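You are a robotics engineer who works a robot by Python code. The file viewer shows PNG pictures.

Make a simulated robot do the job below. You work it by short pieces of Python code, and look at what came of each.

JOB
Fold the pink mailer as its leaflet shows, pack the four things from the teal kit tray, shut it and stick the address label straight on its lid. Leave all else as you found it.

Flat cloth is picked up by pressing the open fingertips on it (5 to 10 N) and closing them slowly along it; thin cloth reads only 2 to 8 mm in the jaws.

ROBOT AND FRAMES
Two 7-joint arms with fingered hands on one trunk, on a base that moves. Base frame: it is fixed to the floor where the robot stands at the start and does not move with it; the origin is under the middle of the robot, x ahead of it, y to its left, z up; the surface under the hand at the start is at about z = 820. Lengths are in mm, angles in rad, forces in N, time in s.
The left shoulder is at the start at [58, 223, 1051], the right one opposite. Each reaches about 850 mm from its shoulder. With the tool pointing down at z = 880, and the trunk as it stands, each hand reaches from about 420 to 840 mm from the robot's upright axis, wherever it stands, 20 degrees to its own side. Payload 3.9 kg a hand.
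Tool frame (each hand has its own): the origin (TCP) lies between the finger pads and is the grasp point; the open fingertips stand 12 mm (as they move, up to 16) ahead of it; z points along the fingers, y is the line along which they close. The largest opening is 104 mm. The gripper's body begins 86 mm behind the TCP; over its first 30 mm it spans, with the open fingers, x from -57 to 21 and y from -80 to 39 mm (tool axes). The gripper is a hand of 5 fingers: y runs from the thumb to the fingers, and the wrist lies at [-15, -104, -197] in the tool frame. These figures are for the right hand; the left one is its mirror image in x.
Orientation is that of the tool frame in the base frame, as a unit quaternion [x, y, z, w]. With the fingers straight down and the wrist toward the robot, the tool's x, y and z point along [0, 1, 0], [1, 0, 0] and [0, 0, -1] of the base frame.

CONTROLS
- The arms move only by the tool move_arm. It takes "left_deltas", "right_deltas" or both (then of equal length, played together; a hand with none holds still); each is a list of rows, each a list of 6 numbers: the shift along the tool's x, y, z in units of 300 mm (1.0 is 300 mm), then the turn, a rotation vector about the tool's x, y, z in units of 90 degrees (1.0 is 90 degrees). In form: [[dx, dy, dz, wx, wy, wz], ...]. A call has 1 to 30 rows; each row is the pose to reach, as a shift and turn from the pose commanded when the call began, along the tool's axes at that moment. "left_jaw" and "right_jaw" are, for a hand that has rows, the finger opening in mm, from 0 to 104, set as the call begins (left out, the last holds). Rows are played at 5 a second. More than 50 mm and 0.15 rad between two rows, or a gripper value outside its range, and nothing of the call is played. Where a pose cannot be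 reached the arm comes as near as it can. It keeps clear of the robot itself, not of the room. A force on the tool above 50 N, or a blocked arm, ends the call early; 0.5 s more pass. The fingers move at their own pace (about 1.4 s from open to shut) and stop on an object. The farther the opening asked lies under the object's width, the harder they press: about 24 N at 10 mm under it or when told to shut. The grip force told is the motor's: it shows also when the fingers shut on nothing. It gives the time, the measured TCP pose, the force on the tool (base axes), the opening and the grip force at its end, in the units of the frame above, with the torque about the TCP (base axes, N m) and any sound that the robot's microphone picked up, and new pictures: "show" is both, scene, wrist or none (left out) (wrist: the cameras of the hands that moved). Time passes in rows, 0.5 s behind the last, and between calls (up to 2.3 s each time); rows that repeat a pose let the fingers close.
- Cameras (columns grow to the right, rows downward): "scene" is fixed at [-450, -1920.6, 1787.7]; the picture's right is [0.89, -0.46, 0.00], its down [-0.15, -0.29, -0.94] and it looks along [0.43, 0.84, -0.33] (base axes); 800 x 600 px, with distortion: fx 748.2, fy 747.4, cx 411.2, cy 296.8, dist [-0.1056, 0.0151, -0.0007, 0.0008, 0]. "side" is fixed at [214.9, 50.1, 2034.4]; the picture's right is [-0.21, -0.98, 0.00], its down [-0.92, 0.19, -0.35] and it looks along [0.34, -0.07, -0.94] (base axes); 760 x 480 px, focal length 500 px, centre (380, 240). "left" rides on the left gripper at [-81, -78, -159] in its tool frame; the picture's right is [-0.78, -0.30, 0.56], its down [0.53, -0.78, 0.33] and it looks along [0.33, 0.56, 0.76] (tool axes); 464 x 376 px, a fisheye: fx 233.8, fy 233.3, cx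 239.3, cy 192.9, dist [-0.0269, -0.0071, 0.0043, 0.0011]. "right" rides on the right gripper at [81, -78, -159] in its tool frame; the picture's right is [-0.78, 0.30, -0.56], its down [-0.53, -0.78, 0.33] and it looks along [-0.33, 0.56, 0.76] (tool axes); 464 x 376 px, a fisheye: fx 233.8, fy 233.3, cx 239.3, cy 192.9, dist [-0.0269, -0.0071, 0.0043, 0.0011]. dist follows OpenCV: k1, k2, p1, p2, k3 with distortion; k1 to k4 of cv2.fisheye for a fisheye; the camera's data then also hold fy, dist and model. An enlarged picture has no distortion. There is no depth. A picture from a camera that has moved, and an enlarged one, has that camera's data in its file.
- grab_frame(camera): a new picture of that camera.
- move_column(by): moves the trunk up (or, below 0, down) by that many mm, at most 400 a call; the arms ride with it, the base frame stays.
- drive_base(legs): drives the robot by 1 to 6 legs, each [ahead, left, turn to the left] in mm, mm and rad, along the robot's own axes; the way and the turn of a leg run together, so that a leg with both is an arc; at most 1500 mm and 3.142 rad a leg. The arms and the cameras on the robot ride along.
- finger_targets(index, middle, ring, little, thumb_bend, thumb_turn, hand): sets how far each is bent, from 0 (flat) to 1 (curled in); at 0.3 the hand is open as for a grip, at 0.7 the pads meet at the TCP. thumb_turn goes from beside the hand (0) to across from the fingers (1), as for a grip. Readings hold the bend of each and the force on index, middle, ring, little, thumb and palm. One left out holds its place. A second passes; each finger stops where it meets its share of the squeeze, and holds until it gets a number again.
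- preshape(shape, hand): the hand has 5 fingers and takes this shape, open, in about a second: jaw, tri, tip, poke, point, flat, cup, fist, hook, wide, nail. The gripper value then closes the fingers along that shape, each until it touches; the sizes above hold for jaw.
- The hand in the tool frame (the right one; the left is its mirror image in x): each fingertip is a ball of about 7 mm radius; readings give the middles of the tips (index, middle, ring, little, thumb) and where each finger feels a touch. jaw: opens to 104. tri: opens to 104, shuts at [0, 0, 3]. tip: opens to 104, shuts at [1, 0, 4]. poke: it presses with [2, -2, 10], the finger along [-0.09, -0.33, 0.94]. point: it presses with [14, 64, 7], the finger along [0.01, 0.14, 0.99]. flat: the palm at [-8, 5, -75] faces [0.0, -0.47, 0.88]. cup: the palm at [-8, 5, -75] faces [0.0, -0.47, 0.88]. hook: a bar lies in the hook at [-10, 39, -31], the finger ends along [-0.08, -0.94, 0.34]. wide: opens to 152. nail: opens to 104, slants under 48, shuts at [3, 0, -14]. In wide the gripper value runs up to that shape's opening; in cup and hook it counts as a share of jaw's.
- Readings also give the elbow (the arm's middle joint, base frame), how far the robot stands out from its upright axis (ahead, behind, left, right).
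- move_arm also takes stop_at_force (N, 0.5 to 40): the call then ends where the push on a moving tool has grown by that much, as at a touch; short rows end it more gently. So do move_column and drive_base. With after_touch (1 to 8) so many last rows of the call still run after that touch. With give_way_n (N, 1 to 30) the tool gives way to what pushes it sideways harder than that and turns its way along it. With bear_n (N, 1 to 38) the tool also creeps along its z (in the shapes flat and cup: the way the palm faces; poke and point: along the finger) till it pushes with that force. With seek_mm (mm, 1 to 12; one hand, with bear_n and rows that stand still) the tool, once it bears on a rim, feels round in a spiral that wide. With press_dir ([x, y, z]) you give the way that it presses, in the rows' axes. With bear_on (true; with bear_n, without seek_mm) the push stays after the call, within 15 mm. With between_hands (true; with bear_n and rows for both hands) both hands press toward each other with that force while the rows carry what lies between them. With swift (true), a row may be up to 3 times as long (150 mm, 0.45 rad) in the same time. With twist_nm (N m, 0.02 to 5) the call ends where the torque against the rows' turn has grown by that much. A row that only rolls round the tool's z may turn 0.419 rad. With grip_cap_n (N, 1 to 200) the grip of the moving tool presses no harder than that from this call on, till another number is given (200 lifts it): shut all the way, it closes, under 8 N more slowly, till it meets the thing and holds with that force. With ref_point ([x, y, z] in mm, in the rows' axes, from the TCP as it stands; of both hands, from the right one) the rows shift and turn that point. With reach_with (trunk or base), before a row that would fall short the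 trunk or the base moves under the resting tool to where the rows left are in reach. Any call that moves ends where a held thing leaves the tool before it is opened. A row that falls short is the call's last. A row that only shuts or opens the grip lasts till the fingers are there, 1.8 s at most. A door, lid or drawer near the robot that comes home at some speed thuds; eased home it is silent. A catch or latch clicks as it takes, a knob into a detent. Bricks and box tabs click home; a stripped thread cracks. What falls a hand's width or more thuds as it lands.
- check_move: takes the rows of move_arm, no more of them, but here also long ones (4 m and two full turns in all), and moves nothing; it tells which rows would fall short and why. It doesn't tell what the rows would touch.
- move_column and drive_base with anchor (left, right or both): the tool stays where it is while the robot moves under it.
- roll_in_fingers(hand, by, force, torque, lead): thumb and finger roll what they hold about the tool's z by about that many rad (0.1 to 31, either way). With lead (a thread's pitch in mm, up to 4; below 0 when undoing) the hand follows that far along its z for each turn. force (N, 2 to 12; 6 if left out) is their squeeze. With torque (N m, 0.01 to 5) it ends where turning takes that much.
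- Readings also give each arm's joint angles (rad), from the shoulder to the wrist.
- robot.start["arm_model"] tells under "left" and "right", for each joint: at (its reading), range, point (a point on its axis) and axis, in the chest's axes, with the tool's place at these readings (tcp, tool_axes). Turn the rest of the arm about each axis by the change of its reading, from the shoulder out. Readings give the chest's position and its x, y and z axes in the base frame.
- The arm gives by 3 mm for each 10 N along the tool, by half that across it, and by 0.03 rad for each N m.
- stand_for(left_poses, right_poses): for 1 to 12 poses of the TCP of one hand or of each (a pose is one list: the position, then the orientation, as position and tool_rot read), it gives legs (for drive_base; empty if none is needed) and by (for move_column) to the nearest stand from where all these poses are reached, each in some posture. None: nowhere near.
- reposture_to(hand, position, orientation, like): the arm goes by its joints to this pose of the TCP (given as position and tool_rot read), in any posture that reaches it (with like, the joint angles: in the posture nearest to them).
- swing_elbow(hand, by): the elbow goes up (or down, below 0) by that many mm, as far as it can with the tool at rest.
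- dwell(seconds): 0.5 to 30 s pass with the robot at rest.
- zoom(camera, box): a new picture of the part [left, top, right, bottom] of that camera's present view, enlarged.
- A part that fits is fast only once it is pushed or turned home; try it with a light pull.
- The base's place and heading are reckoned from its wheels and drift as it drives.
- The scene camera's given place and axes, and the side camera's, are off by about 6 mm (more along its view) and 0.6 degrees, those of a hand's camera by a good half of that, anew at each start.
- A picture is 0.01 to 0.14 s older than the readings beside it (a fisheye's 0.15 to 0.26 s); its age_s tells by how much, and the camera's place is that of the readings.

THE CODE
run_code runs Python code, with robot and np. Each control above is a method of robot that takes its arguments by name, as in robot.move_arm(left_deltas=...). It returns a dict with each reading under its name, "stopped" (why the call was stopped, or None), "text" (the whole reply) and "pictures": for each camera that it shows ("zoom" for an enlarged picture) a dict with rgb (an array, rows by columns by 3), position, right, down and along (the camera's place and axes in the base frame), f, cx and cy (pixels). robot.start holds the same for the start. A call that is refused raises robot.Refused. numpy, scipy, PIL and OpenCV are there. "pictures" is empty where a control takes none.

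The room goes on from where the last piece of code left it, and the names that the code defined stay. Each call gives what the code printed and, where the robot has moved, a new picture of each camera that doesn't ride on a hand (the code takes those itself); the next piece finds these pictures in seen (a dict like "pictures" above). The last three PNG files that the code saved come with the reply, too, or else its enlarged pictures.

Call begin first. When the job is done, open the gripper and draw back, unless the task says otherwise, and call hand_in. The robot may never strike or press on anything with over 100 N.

Request:
begin()

```text
The code runs in /workdir/runs/start0.
clock: 0.0
left_position: [455.7, 213.7, 1105.8]
left_tool_rot: [0.708, 0.706, 0.0, -0.001]
left_force: [-0.5, -0.5, -0.2]
left_ft_torque: [-0.07, 0.05, -0.03]
left_width: 103.8
left_grip_force: 0.1
left_shape: jaw
left_bend: [0.3, 0.3, 0.3, 0.3, 0.3, 0.97]
left_finger forces: [0.1, 0.1, 0.1, 0.0, 0.0, 0.0]
left_fingertips: [[-5.3, 57.7, 2.7], [11.0, 58.9, 3.7], [28.0, 60.2, -0.1], [42.9, 56.7, -19.5], [0.2, -58.9, 2.1]]
left_joint angles: [1.904, 0.799, -0.855, 1.951, 1.377, -2.012, 0.988]
left_elbow: [292.8, 449.3, 1104.8]
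right_position: [498.8, -194.8, 1083.1]
right_tool_rot: [0.707, 0.707, -0.001, 0.0]
right_force: [0.3, 0.9, 1.1]
right_ft_torque: [0.01, 0.02, 0.01]
right_width: 103.7
right_grip_force: 0.0
right_shape: jaw
right_bend: [0.3, 0.3, 0.3, 0.3, 0.3, 0.97]
right_finger forces: [0.0, 0.0, 0.0, 0.1, 0.0, 0.0]
right_fingertips: [[5.4, 58.1, 2.8], [-11.0, 59.1, 3.9], [-28.6, 59.1, -0.4], [-42.8, 57.1, -19.4], [-0.9, -58.9, 1.7]]
right_joint angles: [1.843, 0.728, -0.902, 1.871, -1.887, 1.944, -2.192]
right_elbow: [312.3, -430.0, 1090.3]
trunk travel left (down, up): [-175.0, 216.0]
robot x, y, heading: [-2.4, -0.0, -0.0]
stands out: [574.0, 424.0, 526.0, 508.0]
chest position: [20.8, 0.7, 1056.4]
chest axes: [[0.9857, 0.0, -0.1685], [0.0, 1.0, -0.0001], [0.1685, 0.0001, 0.9857]]
at 0 s; pictures: scene, side
```

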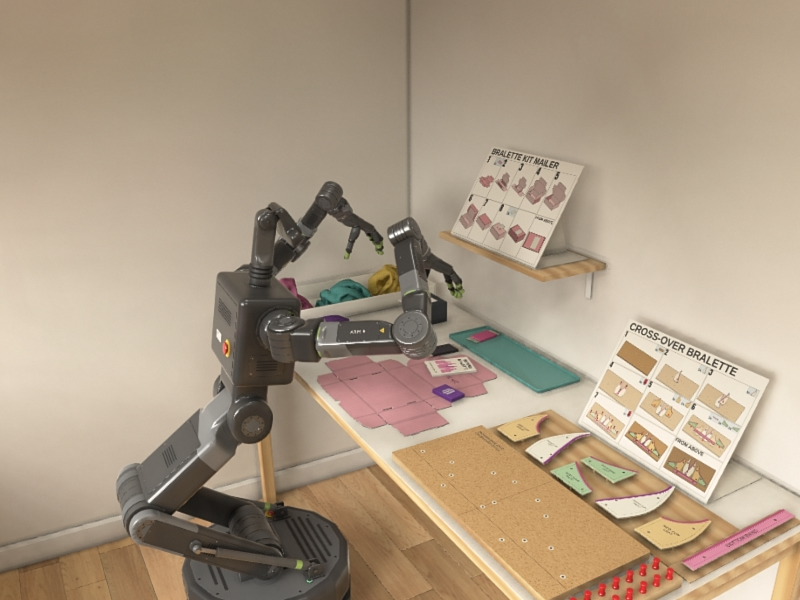

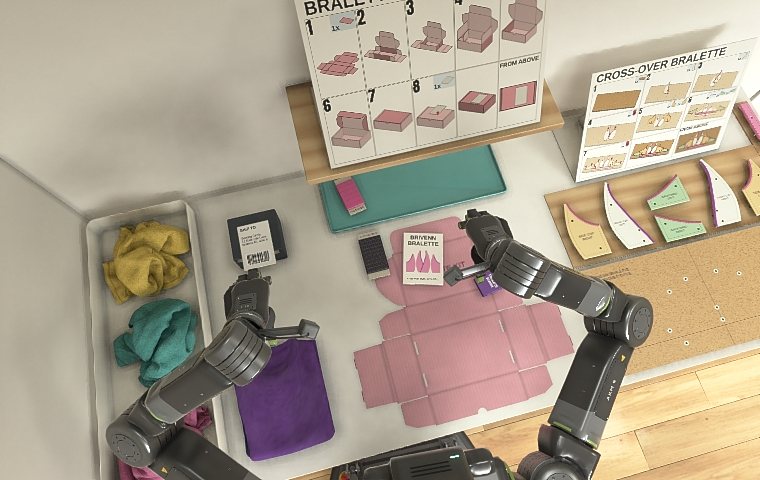

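```python
from PIL import Image
def save(p,name):
    Image.fromarray(p['rgb']).save(name)
r=robot.zoom(camera='scene',box=[440,135,600,275]); save(r['pictures']['zoom'],'a.png'); print(r['text'])
r=robot.zoom(camera='side',box=[290,0,570,175]); save(r['pictures']['zoom'],'b.png')
r=robot.zoom(camera='side',box=[310,140,610,440]); save(r['pictures']['zoom'],'c.png')
print(robot.start.keys()); print(robot.start['arm_model'])
```

```text
4.24 times; it has an f, cx and cy of its own
dict_keys(['stopped', 'text', 'clock', 'left_position', 'left_tool_rot', 'left_force', 'left_ft_torque', 'left_width', 'left_grip_force', 'left_shape', 'left_bend', 'left_finger forces', 'left_fingertips', 'left_joint angles', 'left_elbow', 'right_position', 'right_tool_rot', 'right_force', 'right_ft_torque', 'right_width', 'right_grip_force', 'right_shape', 'right_bend', 'right_finger forces', 'right_fingertips', 'right_joint angles', 'right_elbow', 'trunk travel left (down, up)', 'robot x, y, heading', 'stands out', 'chest position', 'chest axes', 'pictures', 'arm_model'])
{'left': {'at': [1.90485, 0.79988, -0.85608, 1.9518, 1.37637, -2.01167, 0.98821], 'range': [[-1.15192, 2.96706], [-0.40143, 2.56563], [-2.56563, 2.56563], [0.03491, 2.51327], [-2.86234, 2.86234], [-2.00713, 2.00713], [-3.00197, 3.00197]], 'point': [[37.8, 153.4, 0.4], [37.8, 222.9, 0.4], [102.5, 293.4, 23.0], [259.2, 447.4, 91.6], [276.5, 383.7, 165.2], [282.6, 228.4, 299.8], [322.7, 228.4, 262.1]], 'axis': [[0.0, -1.0, -0.0001], [-0.3297, -0.0001, 0.9441], [-0.6578, -0.7173, -0.2298], [0.6929, -0.4566, -0.5581], [-0.0296, 0.7553, -0.6548], [-0.5731, -0.5495, -0.6079], [-0.728, 0.0008, 0.6856]], 'slides': [False, False, False, False, False, False, False], 'tcp': [418.8, 213.3, 123.0], 'tool_axes': [[0.0011, 1.0, 0.0001], [0.9856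, -0.0011, 0.1688], [0.1688, -0.0001, -0.9856]]}, 'right': {'at': [1.84324, 0.72728, -0.90181, 1.87152, -1.8874, 1.9443, -2.19283], 'range': [[-1.15192, 2.96706], [-0.40143, 2.56563], [-2.56563, 2.56563], [0.03491, 2.51327], [-2.86234, 2.86234], [-2.00713, 2.00713], [-3.00197, 3.00197]], 'point': [[37.8, -153.7, 0.4], [37.8, -223.2, 0.3], [108.5, -288.5, 20.2], [280.1, -429.2, 81.4], [306.0, -365.3, 152.1], [327.8, -209.7, 284.8], [367.9, -209.7, 247.1]], 'axis': [[0.0, -1.0, -0.0001], [0.271, 0.0001, -0.9626], [0.7191, -0.6648, 0.2024], [-0.6095, -0.4634, 0.6433], [0.1059, 0.7565, 0.6453], [-0.5569, 0.5828, -0.5919], [0.7284, 0.0002, -0.6852]], 'slides': [False, False, False, False, False, False, False], 'tcp': [464.2, -194.7, 108.1], 'tool_axes': [[-0.0001, 1.0, 0.0001], [0.9855, 0.0001, 0.1694], [0.1694, 0.0001, -0.9855]]}}
at 0 s; pictures: a.png, b.png, c.png
```

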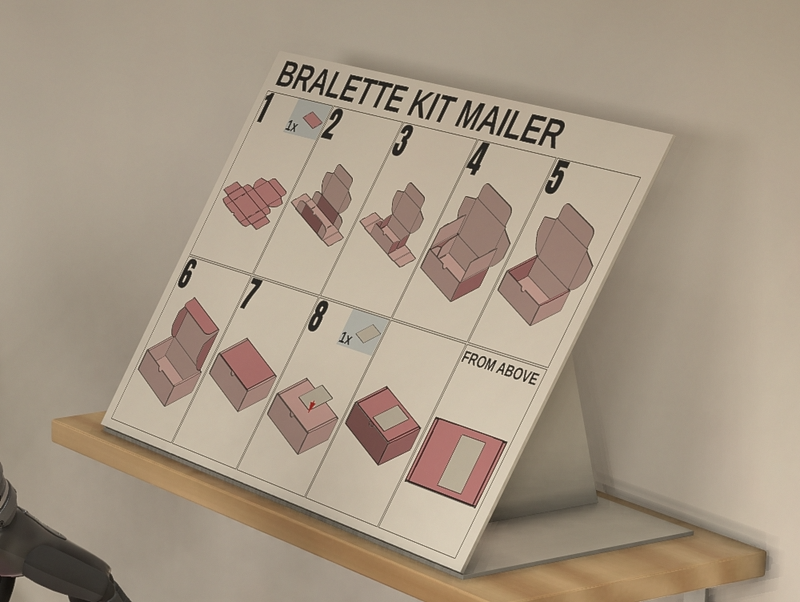

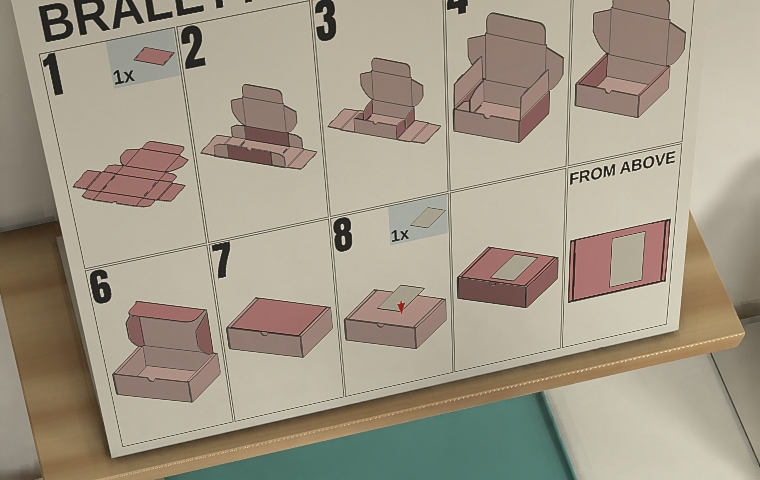

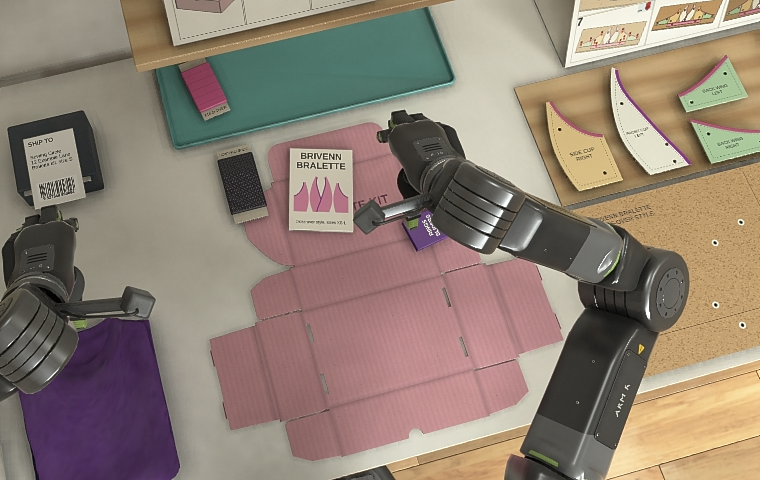

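```python
r=robot.zoom(camera='scene',box=[400,300,600,430]); save(r['pictures']['zoom'],'a.png'); print(r['text'])
r=robot.zoom(camera='scene',box=[300,330,500,450]); save(r['pictures']['zoom'],'b.png')
r=robot.zoom(camera='side',box=[320,160,520,310]); save(r['pictures']['zoom'],'c.png')
print({k:v for k,v in r['pictures']['zoom'].items() if k!='rgb'})
print({k:v for k,v in robot.start['pictures']['side'].items() if k!='rgb'})
print({k:v for k,v in robot.start['pictures']['scene'].items() if k!='rgb'})
```

```text
3.96 times; it has an f, cx and cy of its own
{'position': array([ 214.9,   50.1, 2034.4]), 'right': array([-0.2057, -0.9786,  0.    ]), 'down': array([-0.917 ,  0.1927, -0.3491]), 'along': array([ 0.3417, -0.0718, -0.9371]), 'f': 1599.1, 'cx': 252.0, 'cy': 256.0, 'age_s': 0.09}
{'position': array([ 214.9,   50.1, 2034.4]), 'right': array([-0.2057, -0.9786,  0.    ]), 'down': array([-0.917 ,  0.1927, -0.3491]), 'along': array([ 0.3417, -0.0718, -0.9371]), 'f': 499.7, 'cx': 380.0, 'cy': 240.0, 'age_s': 0.09}
{'position': array([ -450. , -1920.6,  1787.7]), 'right': array([ 0.8889, -0.4581,  0.    ]), 'down': array([-0.1502, -0.2915, -0.9447]), 'along': array([ 0.4327,  0.8398, -0.3279]), 'f': 748.2, 'cx': 411.2, 'cy': 296.8, 'fy': 747.4, 'dist': array([-0.1056,  0.0151, -0.0007,  0.0008,  0.    ]), 'model': 'radial', 'age_s': 0.092}
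at 0 s; pictures: a.png, b.png, c.png
```

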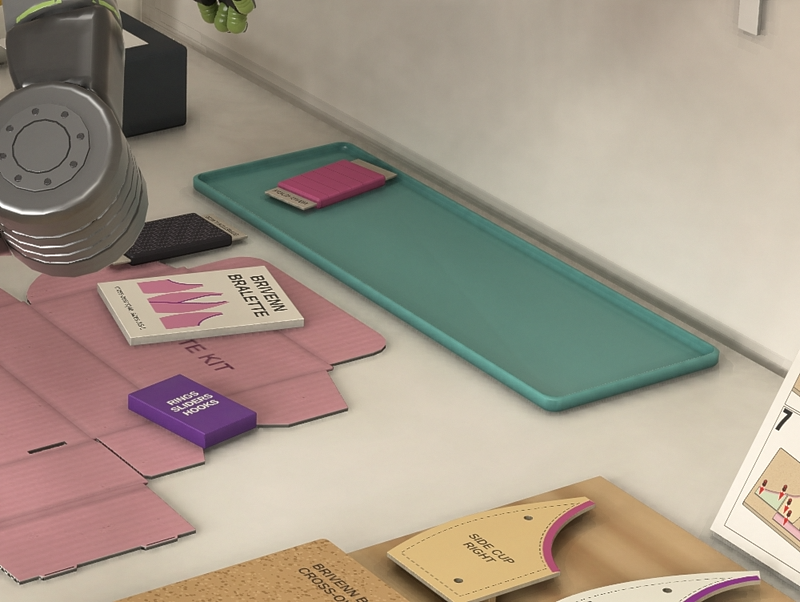

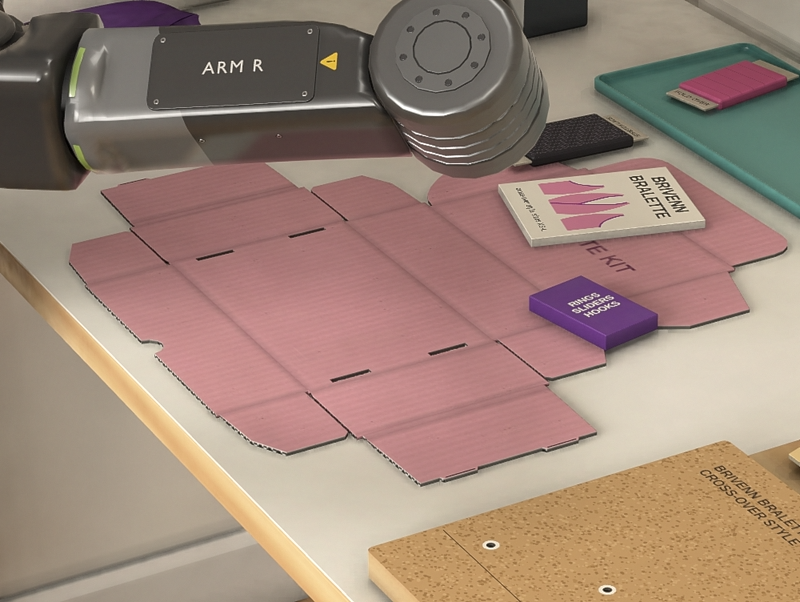

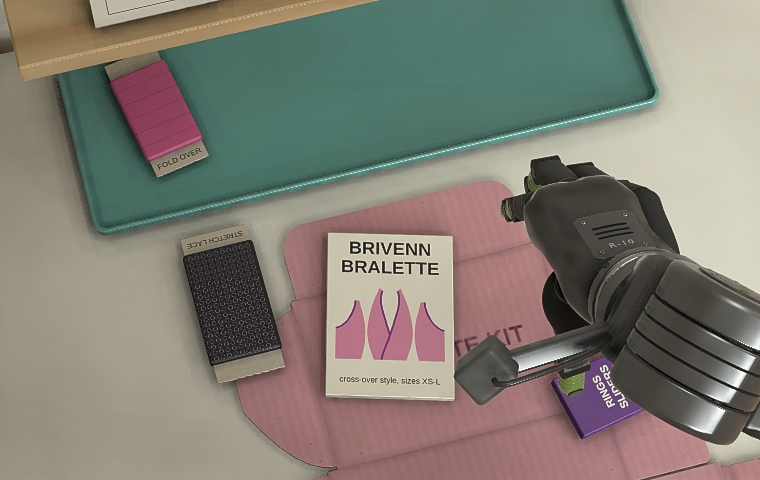

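```python
r=robot.grab_frame(camera='left'); save(r['pictures']['left'],'a.png'); print({k:v for k,v in r['pictures']['left'].items() if k!='rgb'})
r=robot.grab_frame(camera='right'); save(r['pictures']['right'],'b.png')
r=robot.zoom(camera='side',box=[195,195,325,290]); save(r['pictures']['zoom'],'c.png')
```

```text
{'position': array([ 377.6,  132.5, 1265.4]), 'right': array([-0.2972, -0.7758, -0.5566]), 'down': array([-0.777 ,  0.5353, -0.3312]), 'along': array([ 0.5549,  0.3341, -0.7618]), 'f': 233.8, 'cx': 239.3, 'cy': 192.9, 'fy': 233.3, 'dist': array([-0.0269, -0.0071,  0.0043,  0.0011]), 'model': 'fisheye', 'age_s': 0.177}
at 0 s; pictures: a.png, b.png, c.png
```

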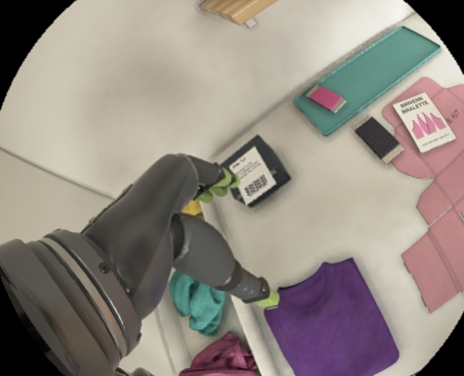

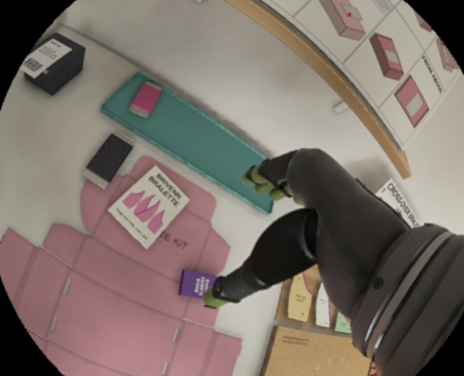

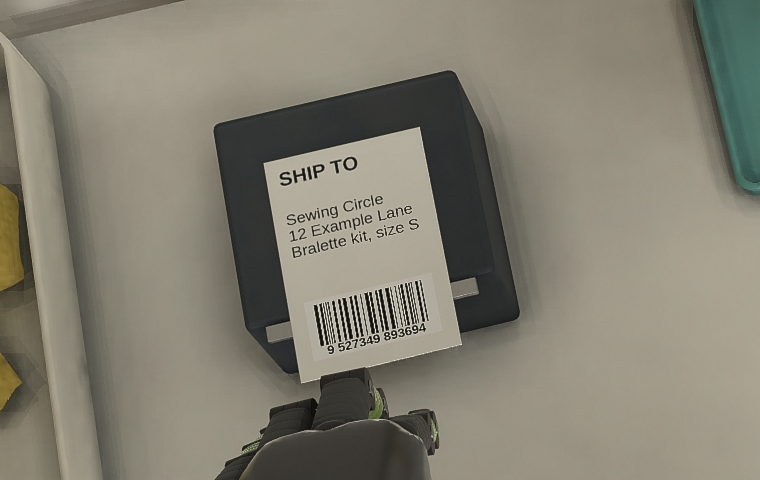

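```python
import cv2
from scipy.spatial.transform import Rotation as Rot, Slerp
np.set_printoptions(precision=3,suppress=True,linewidth=160)
def ray(p,u,v):
    m=p.get('model')
    f=p['f']; fy=p.get('fy',f)
    K=np.array([[f,0,p['cx']],[0,fy,p['cy']],[0,0,1.]])
    pt=np.array([[[u,v]]],float)
    if m=='fisheye': x,y=cv2.fisheye.undistortPoints(pt,K,np.array(p['dist'],float))[0,0]
    elif m=='radial': x,y=cv2.undistortPoints(pt,K,np.array(p['dist'],float))[0,0]
    else: x,y=(u-p['cx'])/f,(v-p['cy'])/fy
    d=x*np.array(p['right'])+y*np.array(p['down'])+np.array(p['along'])
    return np.array(p['position'],float),d/np.linalg.norm(d)
def onz(p,u,v,z=820):
    o,d=ray(p,u,v); return o+d*(z-o[2])/d[2]
def proj(p,P):
    P=np.atleast_2d(np.array(P,float))-np.array(p['position'])
    C=np.stack([P@np.array(p['right']),P@np.array(p['down']),P@np.array(p['along'])],1)
    f=p['f']; fy=p.get('fy',f); K=np.array([[f,0,p['cx']],[0,fy,p['cy']],[0,0,1.]]); m=p.get('model')
    if m=='fisheye': return cv2.fisheye.projectPoints(C[None],np.zeros(3),np.zeros(3),K,np.array(p['dist'],float))[0][0]
    if m=='radial': return cv2.projectPoints(C,np.zeros(3),np.zeros(3),K,np.array(p['dist'],float))[0][:,0]
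    return np.stack([C[:,0]/C[:,2]*f+p['cx'],C[:,1]/C[:,2]*fy+p['cy']],1)
def tri(*obs):
    A=np.zeros((3,3));b=np.zeros(3);R=[]
    for p,u,v in obs:
        o,d=ray(p,u,v);M=np.eye(3)-np.outer(d,d);A+=M;b+=M@o;R.append((o,M))
    X=np.linalg.solve(A,b);return X,[round(float(np.linalg.norm(M@(X-o))),1) for o,M in R]
def zoom(cam,box,name=None):
    p=robot.zoom(camera=cam,box=[int(b) for b in box])['pictures']['zoom']
    if name: save(p,name)
    return p
def grab(cam,name=None):
    p=robot.grab_frame(camera=cam)['pictures'][cam]
    if name: save(p,name)
    return p
zoom('side',[320,0,450,90],'a.png');zoom('side',[430,0,560,85],'b.png');zoom('side',[320,80,450,165],'c.png')
```

```text
at 0 s; pictures: a.png, b.png, c.png
```

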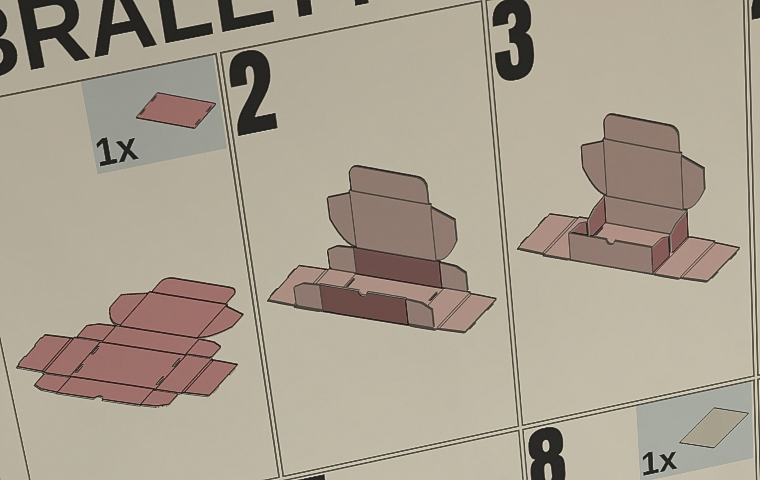

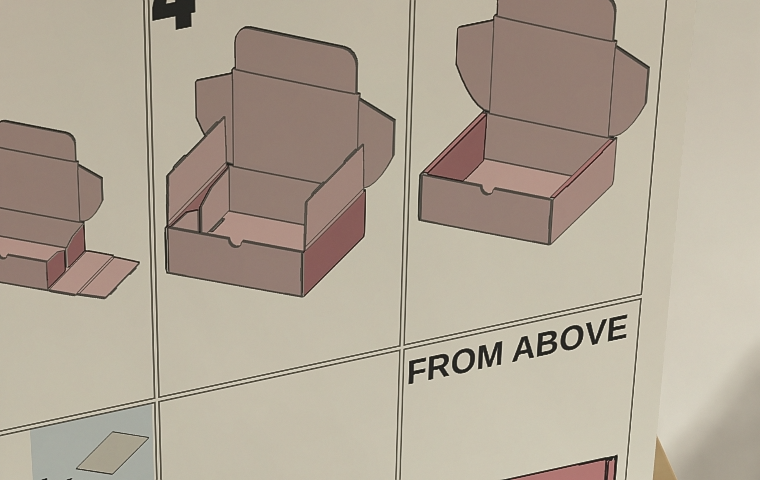

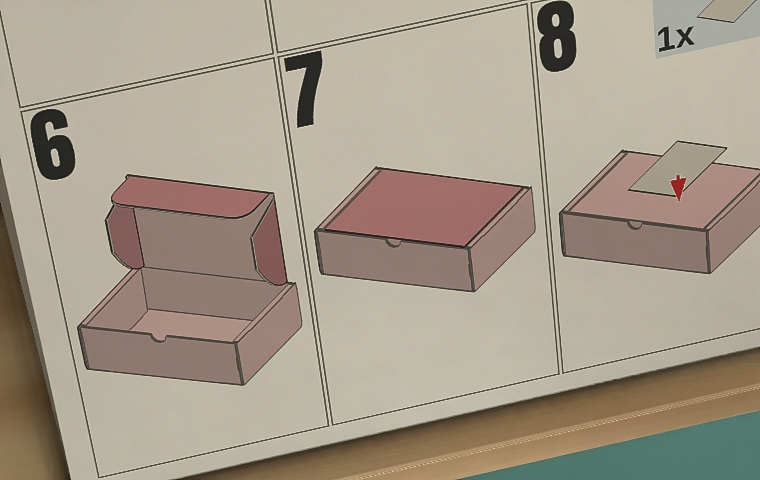

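```python
S={'r':robot.start}
CMD={}
def Rq(q): return Rot.from_quat(q).as_matrix()
for h in ('left','right'):
    CMD[h]=(np.array(robot.start[h+'_position'],float),Rq(robot.start[h+'_tool_rot']))
def pose(h): r=S['r']; return np.array(r[h+'_position'],float),Rq(r[h+'_tool_rot'])
def upd(r):
    if 'left_position' in r: S['r']=r
    return r
def brief(r,hs=('left','right')):
    for h in hs:
        print(h,'p',np.round(r[h+'_position'],1),'q',np.round(r[h+'_tool_rot'],3),'F',np.round(r[h+'_force'],1),'w',r[h+'_width'],'g',r[h+'_grip_force'],'ff',r[h+'_finger forces'])
    if r.get('stopped'): print('STOPPED',r['stopped'])
    extra=[l for l in r['text'].split('\n') if not (l.startswith('left_') or l.startswith('right_') or l.split(':')[0] in ('clock','trunk travel left (down, up)','robot x, y, heading','stands out','chest position','chest axes'))]
    if extra: print(' | '.join(extra))
zoom('side',[420,55,560,150],'a.png')
r=robot.dwell(seconds=0.5); print(r['text'])
print(robot.check_move(right_deltas=[[0,0,-0.1,0,0,0]])['text'])
```

```text
clock: 0.5
left_position: [455.5, 213.4, 1105.6]
left_tool_rot: [0.708, 0.706, -0.001, -0.001]
left_force: [-0.6, 0.0, 0.2]
left_mean force: [0.04, -0.16, -0.33]
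left_ft_torque: [0.0, 0.01, -0.01]
left_width: 103.8
left_grip_force: 0.0
left_shape: jaw
left_bend: [0.3, 0.3, 0.3, 0.3, 0.3, 0.97]
left_finger forces: [0.1, 0.1, 0.0, 0.0, 0.1, 0.0]
left_fingertips: [[-5.3, 57.7, 2.7], [11.0, 58.9, 3.7], [28.0, 60.2, -0.1], [42.9, 56.7, -19.5], [0.2, -58.9, 2.1]]
left_joint angles: [1.904, 0.799, -0.857, 1.951, 1.377, -2.012, 0.99]
left_elbow: [291.3, 448.0, 1102.8]
right_position: [498.6, -195.1, 1083.0]
right_tool_rot: [0.707, 0.707, -0.001, 0.0]
right_force: [-0.3, 0.1, -0.2]
right_mean force: [-0.18, 0.08, 0.37]
right_ft_torque: [0.04, -0.03, -0.03]
right_width: 103.7
right_grip_force: 0.0
right_shape: jaw
right_bend: [0.3, 0.3, 0.3, 0.3, 0.3, 0.97]
right_finger forces: [0.1, 0.1, 0.0, 0.0, 0.0, 0.0]
right_fingertips: [[5.4, 58.1, 2.8], [-11.0, 59.1, 3.9], [-28.6, 59.1, -0.4], [-42.8, 57.1, -19.4], [-0.9, -58.9, 1.7]]
right_joint angles: [1.843, 0.728, -0.902, 1.871, -1.887, 1.944, -2.194]
right_elbow: [312.3, -430.0, 1090.3]
trunk travel left (down, up): [-175.0, 216.0]
robot x, y, heading: [-2.4, -0.0, -0.0]
stands out: [574.0, 424.0, 526.0, 508.0]
chest position: [20.8, 0.7, 1056.4]
chest axes: [[0.9857, 0.0, -0.1685], [0.0, 1.0, -0.0001], [0.1685, 0.0001, 0.9857]]
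every row is in reach
right fingertips at the last pose, as now bent (base frame): [[555.0, -189.0, 1112.0], [556.0, -206.0, 1111.0], [556.0, -223.0, 1115.0], [554.0, -238.0, 1134.0], [438.0, -195.0, 1113.0]]
at 1 s; pictures: scene, side, a.png
```

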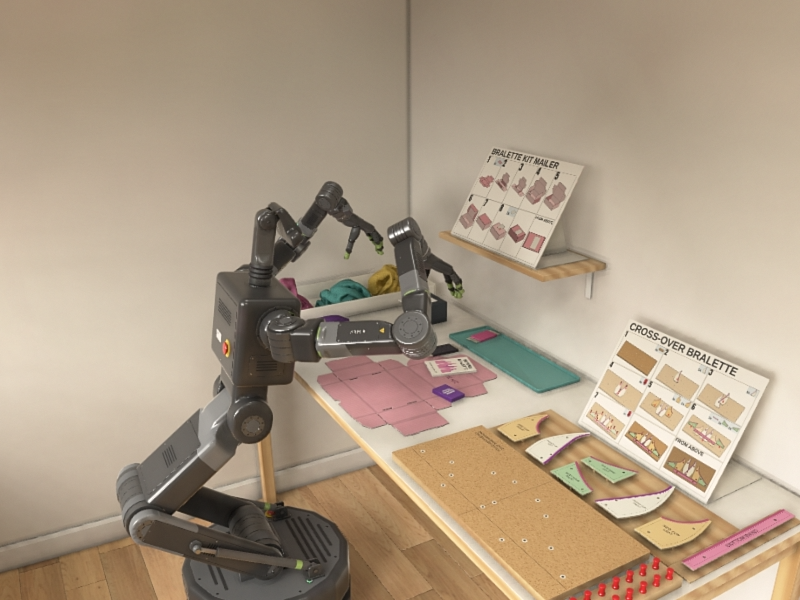

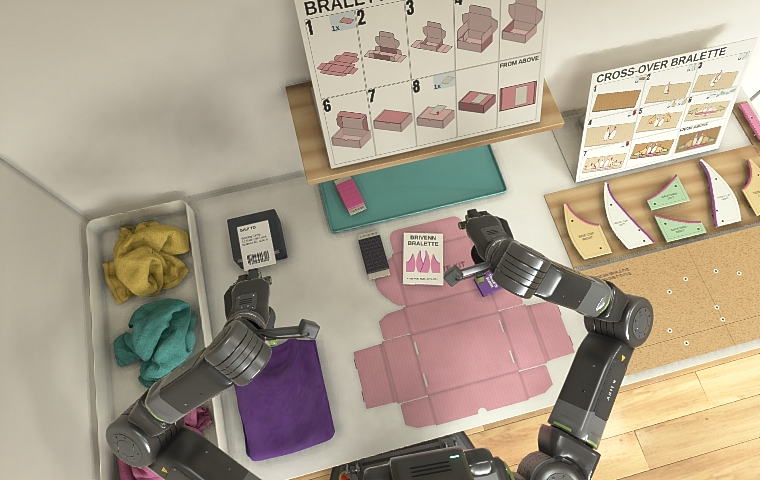

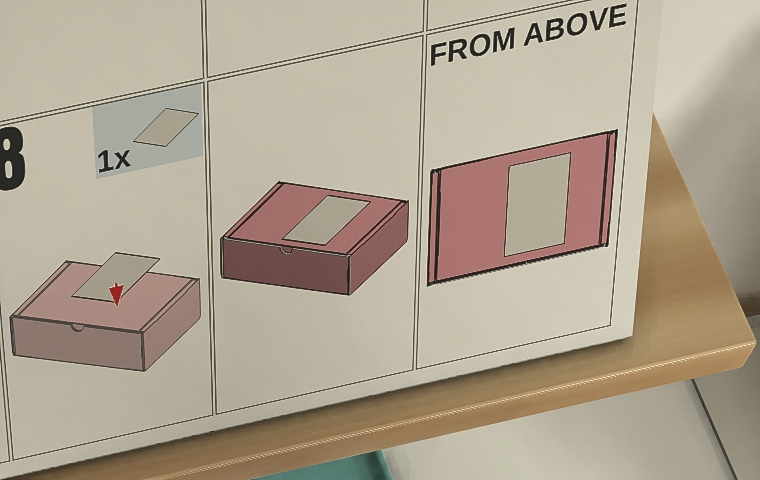

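```python
RD=np.array([[0,1,0],[1,0,0],[0,0,-1.]]).T  # columns: tool x,y,z in base
def Rz(a): return Rot.from_euler('z',a,degrees=True).as_matrix()
def Rx(a): return Rot.from_euler('x',a,degrees=True).as_matrix()
def Ry(a): return Rot.from_euler('y',a,degrees=True).as_matrix()
def delta(p0,R0,p,R):
    return list(R0.T@(np.array(p)-p0)/300)+list(Rot.from_matrix(R0.T@R).as_rotvec()/(np.pi/2))
def interp(p0,R0,wps,step=30,astep=0.12):
    out=[]
    for p,R in wps:
        p=np.array(p,float); R=R0 if R is None else R
        rv=Rot.from_matrix(R0.T@R).as_rotvec()
        n=max(1,int(np.ceil(np.linalg.norm(p-p0)/step)),int(np.ceil(np.linalg.norm(rv)/astep)))
        for i in range(1,n+1): out.append((p0+(p-p0)*i/n,R0@Rot.from_rotvec(rv*i/n).as_matrix()))
        p0,R0=p,R
    return out
def play(L=None,R=None,lj=None,rj=None,quiet=False,**kw):
    # L,R: lists of absolute poses (rows)
    n=max(len(L or []),len(R or []))
    base={h:pose(h) for h in ('left','right')}
    i=0
    while i<n:
        a={}
        for h,rows,j in (('left',L,lj),('right',R,rj)):
            if rows:
                rr=[rows[min(k,len(rows)-1)] for k in range(i,min(n,i+30))]
                a[h+'_deltas']=[[float(x) for x in delta(*base[h],p,Rm)] for p,Rm in rr]
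                base[h]=rr[-1]
                if j is not None and i==0: a[h+'_jaw']=j
        r=upd(robot.move_arm(**a,**kw)); i+=30
        if r.get('stopped'): break
    if not quiet: brief(r,[h for h,x in (('left',L),('right',R)) if x])
    return r
def go(h,*wps,jaw=None,step=30,astep=0.12,hold=0,**kw):
    w=[(x if isinstance(x,tuple) else (x,None)) for x in wps]
    rows=interp(*pose(h),w,step,astep); rows+= [rows[-1]]*hold
    return play(L=rows,lj=jaw,**kw) if h=='left' else play(R=rows,rj=jaw,**kw)
def chk(h,*wps,step=50,astep=0.15):
    w=[(x if isinstance(x,tuple) else (x,None)) for x in wps]
    p0,R0=pose(h); rows=interp(p0,R0,w,step,astep)
    if len(rows)>30: rows=[rows[int(round(k))] for k in np.linspace(0,len(rows)-1,30)]
    t=robot.check_move(**{h+'_deltas':[[float(x) for x in delta(p0,R0,p,Rm)] for p,Rm in rows]})['text']
    print(len(rows),'rows:',t); return t
def topview(p,xr,yr,z=822,s=2.0,name='a.png',grid=50):
    xs=np.arange(xr[1],xr[0],-1/s); ys=np.arange(yr[1],yr[0],-1/s)
    X,Y=np.meshgrid(xs,ys,indexing='ij')
    uv=proj(p,np.stack([X.ravel(),Y.ravel(),np.full(X.size,z)],1)).astype(np.float32).reshape(*X.shape,2)
    im=cv2.remap(p['rgb'],uv[...,0],uv[...,1],cv2.INTER_CUBIC).copy()
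    if grid:
        ov=im.copy()
        for x in range(int(np.ceil(xr[0]/grid))*grid,int(xr[1]),grid):
            v=int(round((xr[1]-x)*s)); cv2.line(ov,(0,v),(im.shape[1],v),(0,0,255),1); cv2.putText(im,str(x),(2,v-2),0,0.4,(0,0,160),1); cv2.putText(ov,str(x),(2,v-2),0,0.4,(0,0,160),1)
        for y in range(int(np.ceil(yr[0]/grid))*grid,int(yr[1]),grid):
            u=int(round((yr[1]-y)*s)); cv2.line(ov,(u,0),(u,im.shape[0]),(0,0,255),1); cv2.putText(im,str(y),(u+2,12),0,0.4,(0,0,160),1); cv2.putText(ov,str(y),(u+2,12),0,0.4,(0,0,160),1)
        im=cv2.addWeighted(im,0.75,ov,0.25,0)
    Image.fromarray(im).save(name); return im
upd(r)
go('right',[480,-430,1100])
p=zoom('side',[320,190,600,440],'b.png')
topview(p,(180,760),(-400,200),name='a.png',s=1.8);
```

```text
right p [ 477.3 -428.1 1099.3] q [ 0.707  0.707 -0.001  0.   ] F [ 0.3 -0.1  0.4] w 103.7 g 0.0 ff [0.1, 0.1, 0.1, 0.0, 0.0, 0.1]
right joints allow a turn about the tool's z of: [1.92, -0.175]
at 3 s; pictures: scene, side, b.png, a.png
```

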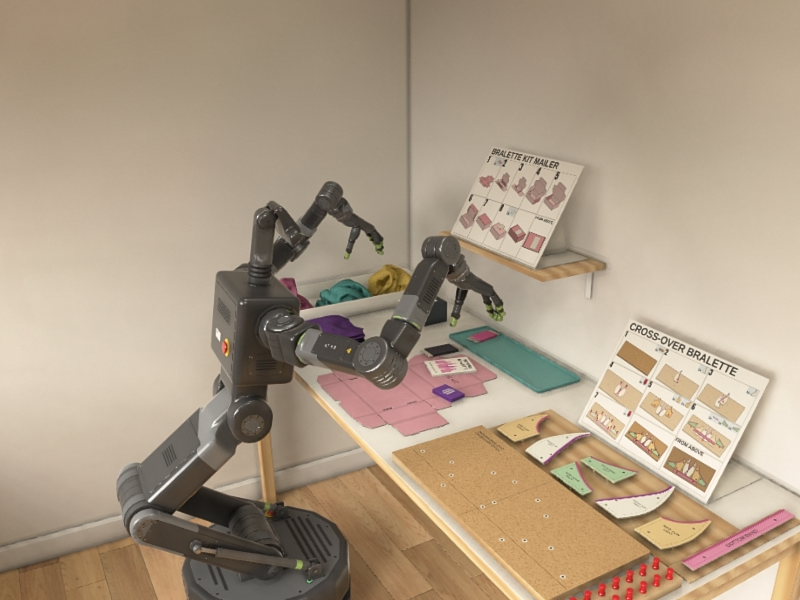

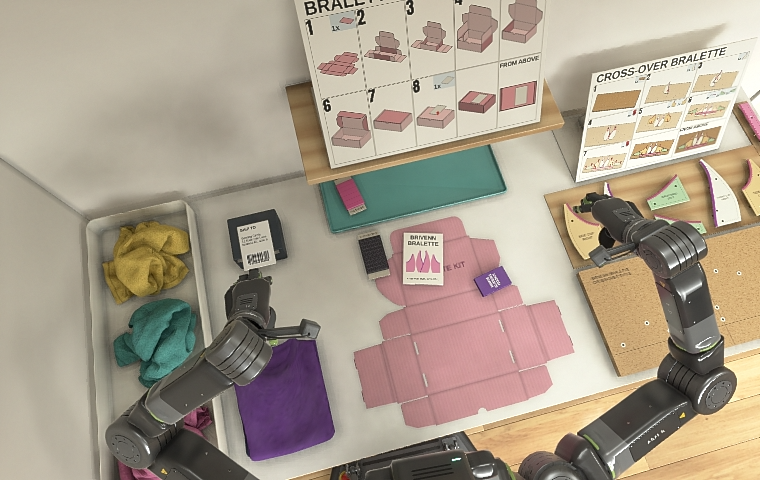

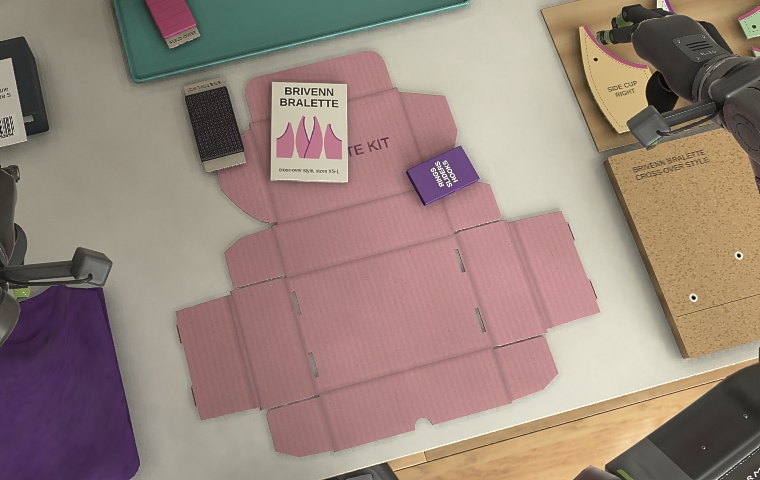

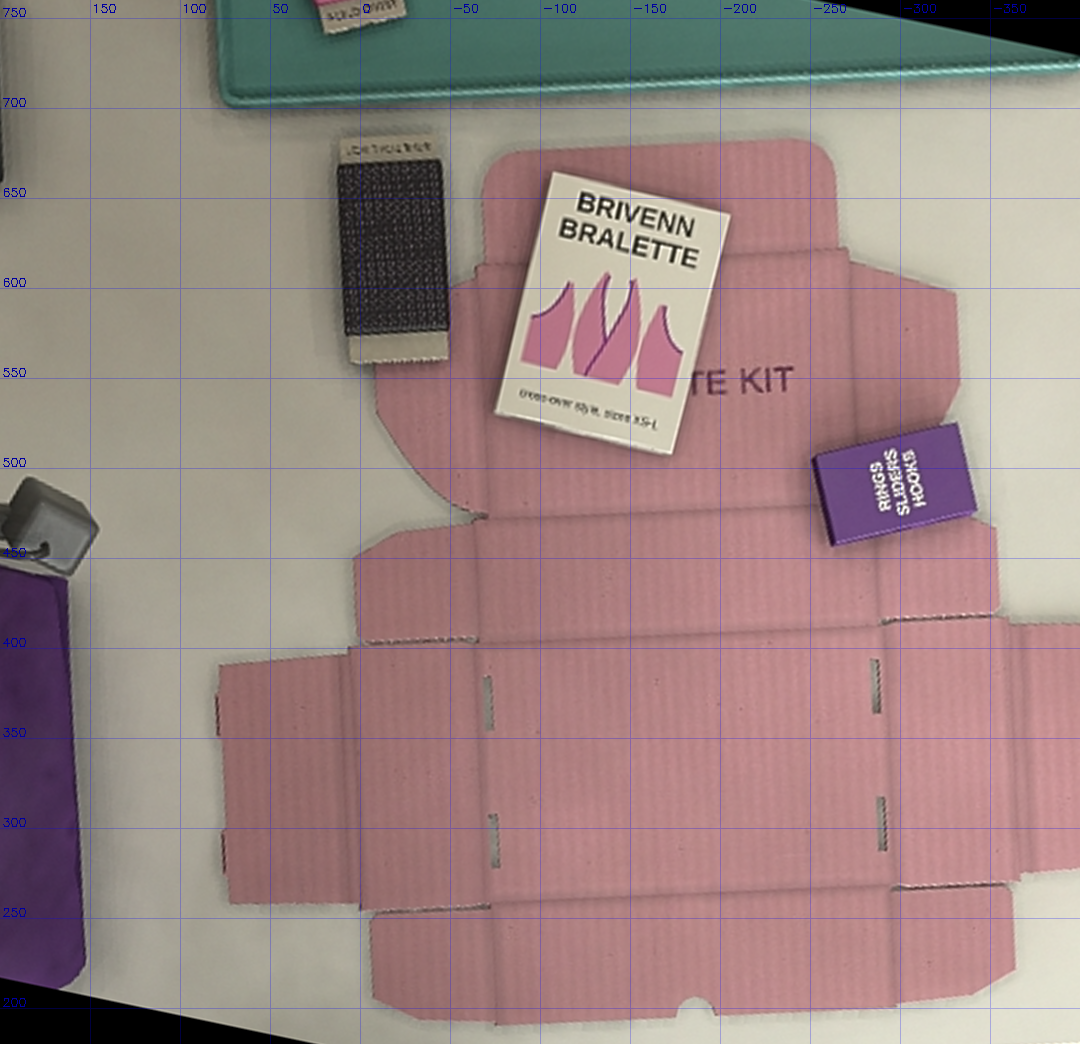

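```python
sd=seen['side']; sc=seen['scene']
topview(sd,(100,950),(-600,650),name='a.png',s=1.0,grid=100)
print('shelf front right',tri((sd,564,121),(sc,541,275)))
print('shelf front left',tri((sd,307,180),(sc,441,234)))
pz=zoom('scene',[310,345,470,445],'b.png')
pr=zoom('scene',[400,260,520,350],'c.png')
print(onz(sd,332,466),onz(sd,552,404),onz(sd,600,385))
```

```text
shelf front right (array([ 696.403, -422.318, 1198.979]), [7.2, 7.2])
shelf front left (array([ 680.761,   91.322, 1192.869]), [12.1, 12.1])
[155.817 171.38  820.   ] [ 180.189 -348.741  820.   ] [ 197.414 -472.342  820.   ]
at 3 s; pictures: a.png, b.png, c.png
```

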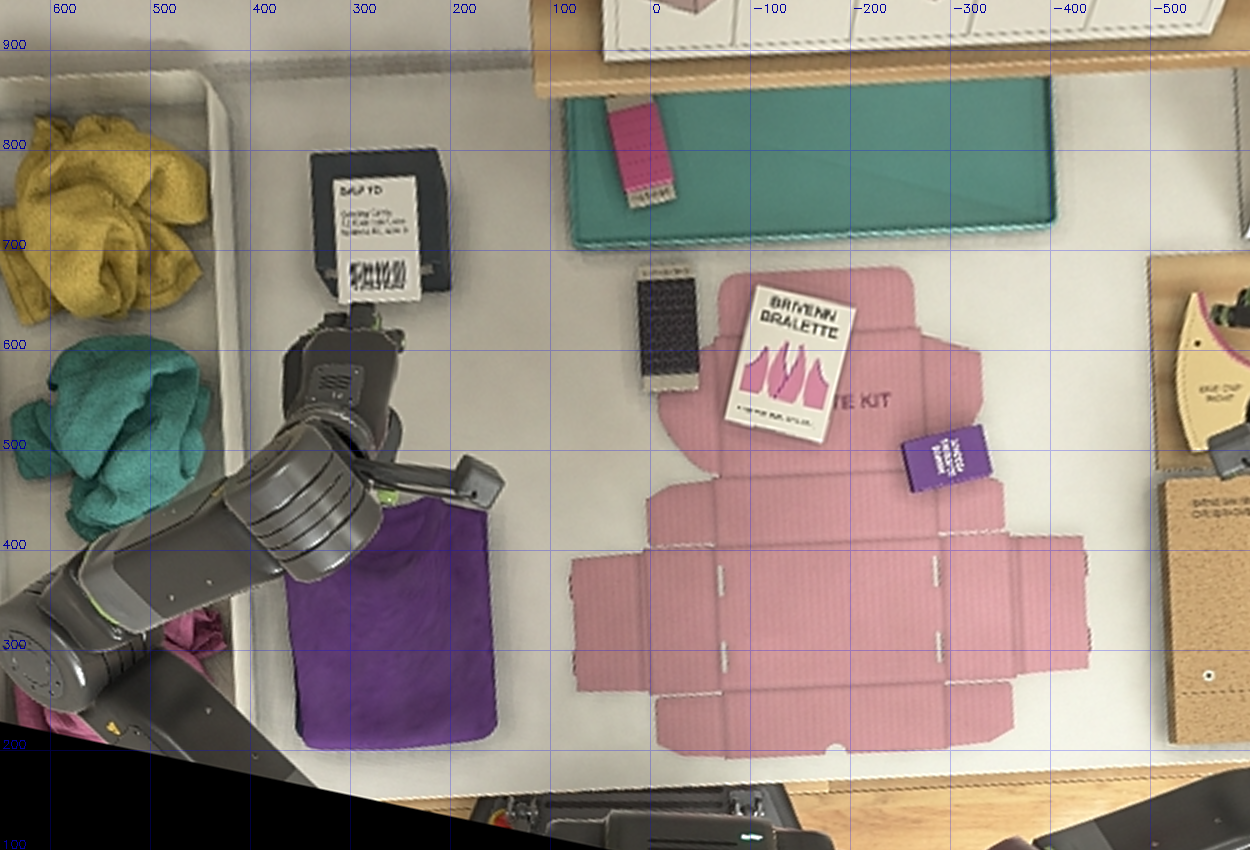

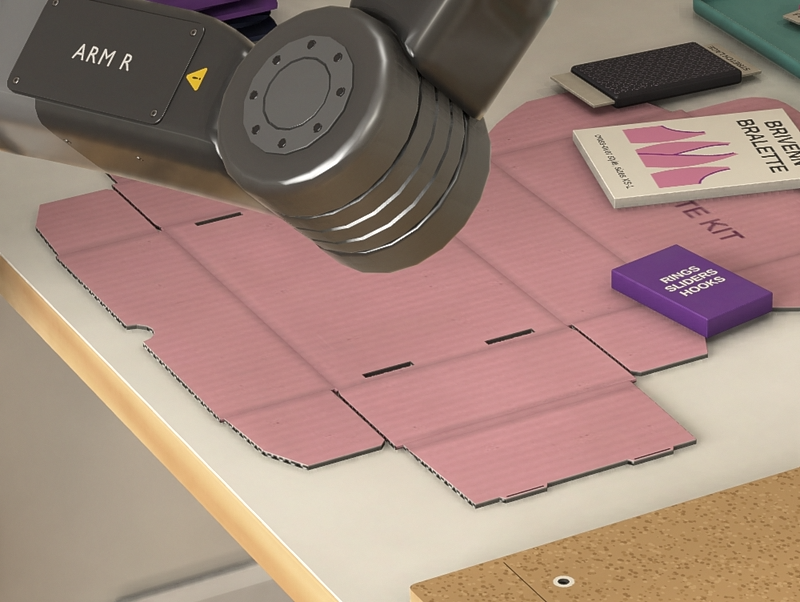

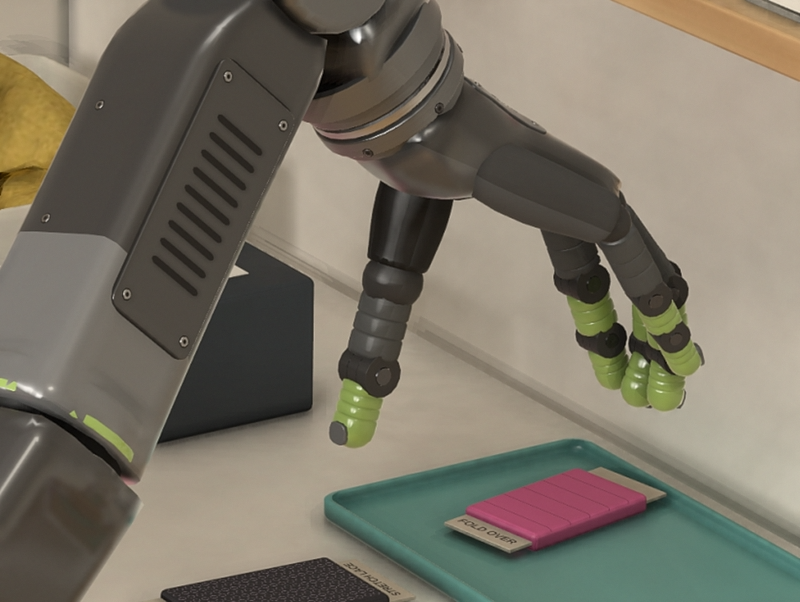

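```python
AM=robot.start['arm_model']
def fk(h,q):
    m=AM[h]; R=np.eye(3); t=np.zeros(3); pts=[]
    for i in range(7):
        a=np.array(m['axis'][i]);a=a/np.linalg.norm(a); P=np.array(m['point'][i])
        pts.append(R@P+t)
        Ri=Rot.from_rotvec(a*(q[i]-m['at'][i])).as_matrix()
        t=t+R@(P-Ri@P); R=R@Ri
    return R@np.array(m['tcp'])+t, R@np.array(m['tool_axes']).T, np.array(pts)
def chest(): r=S['r']; return np.array(r['chest position']),np.array(r['chest axes']).T
c,C=chest(); p,R,pts=fk('right',S['r']['right_joint angles']); print(C@p+c,pose('right')[0]); print(pts@C.T+c)
print(np.linalg.norm(pts[3]-pts[1]),np.linalg.norm(pts[5]-pts[3]))
r=upd(robot.preshape(shape='nail',hand='right')); print(r['right_fingertips'],r['right_width'],r['right_bend'])
zoom('scene',[430,255,520,340],'a.png')
for w in (48,30):
    r=go('right',pose('right')[0],jaw=w,hold=5,quiet=True); print(w,r['right_fingertips'],r['right_width'],r['right_bend'])
    zoom('scene',[430,255,520,340],'b.png' if w==48 else 'c.png')
```

```text
[ 475.687 -429.494 1100.831] [ 477.3 -428.1 1099.3]
[[  55.659 -155.496 1054.226]
 [  55.647 -224.996 1054.078]
 [  87.104 -317.965 1059.162]
 [ 173.639 -529.689 1085.111]
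 [ 241.98  -514.947 1154.855]
 [ 371.469 -444.448 1298.229]
 [ 404.536 -444.461 1254.232]]
328.21112714185085 303.0295244934738
[[0.6, 57.9, 2.8], [-9.5, -3.8, -42.3], [-25.2, -7.6, -50.6], [-37.5, -8.1, -55.8], [-0.9, -58.9, 1.7]] 103.5 [0.31, 0.9, 0.92, 0.92, 0.3, 0.97]
48 [[0.2, 30.7, -13.9], [-8.8, -4.1, -46.9], [-24.9, -7.2, -54.5], [-36.4, -7.9, -62.1], [1.1, -30.7, -13.4]] 48.2 [0.6, 0.93, 0.95, 0.96, 0.39, 1.0]
30 [[1.9, 21.8, -13.1], [-8.8, -4.1, -46.9], [-24.9, -7.2, -54.5], [-36.4, -7.9, -62.1], [1.6, -22.8, -14.6]] 28.9 [0.7, 0.93, 0.95, 0.96, 0.5, 1.0]
at 9 s; pictures: scene, side, a.png, b.png, c.png
```

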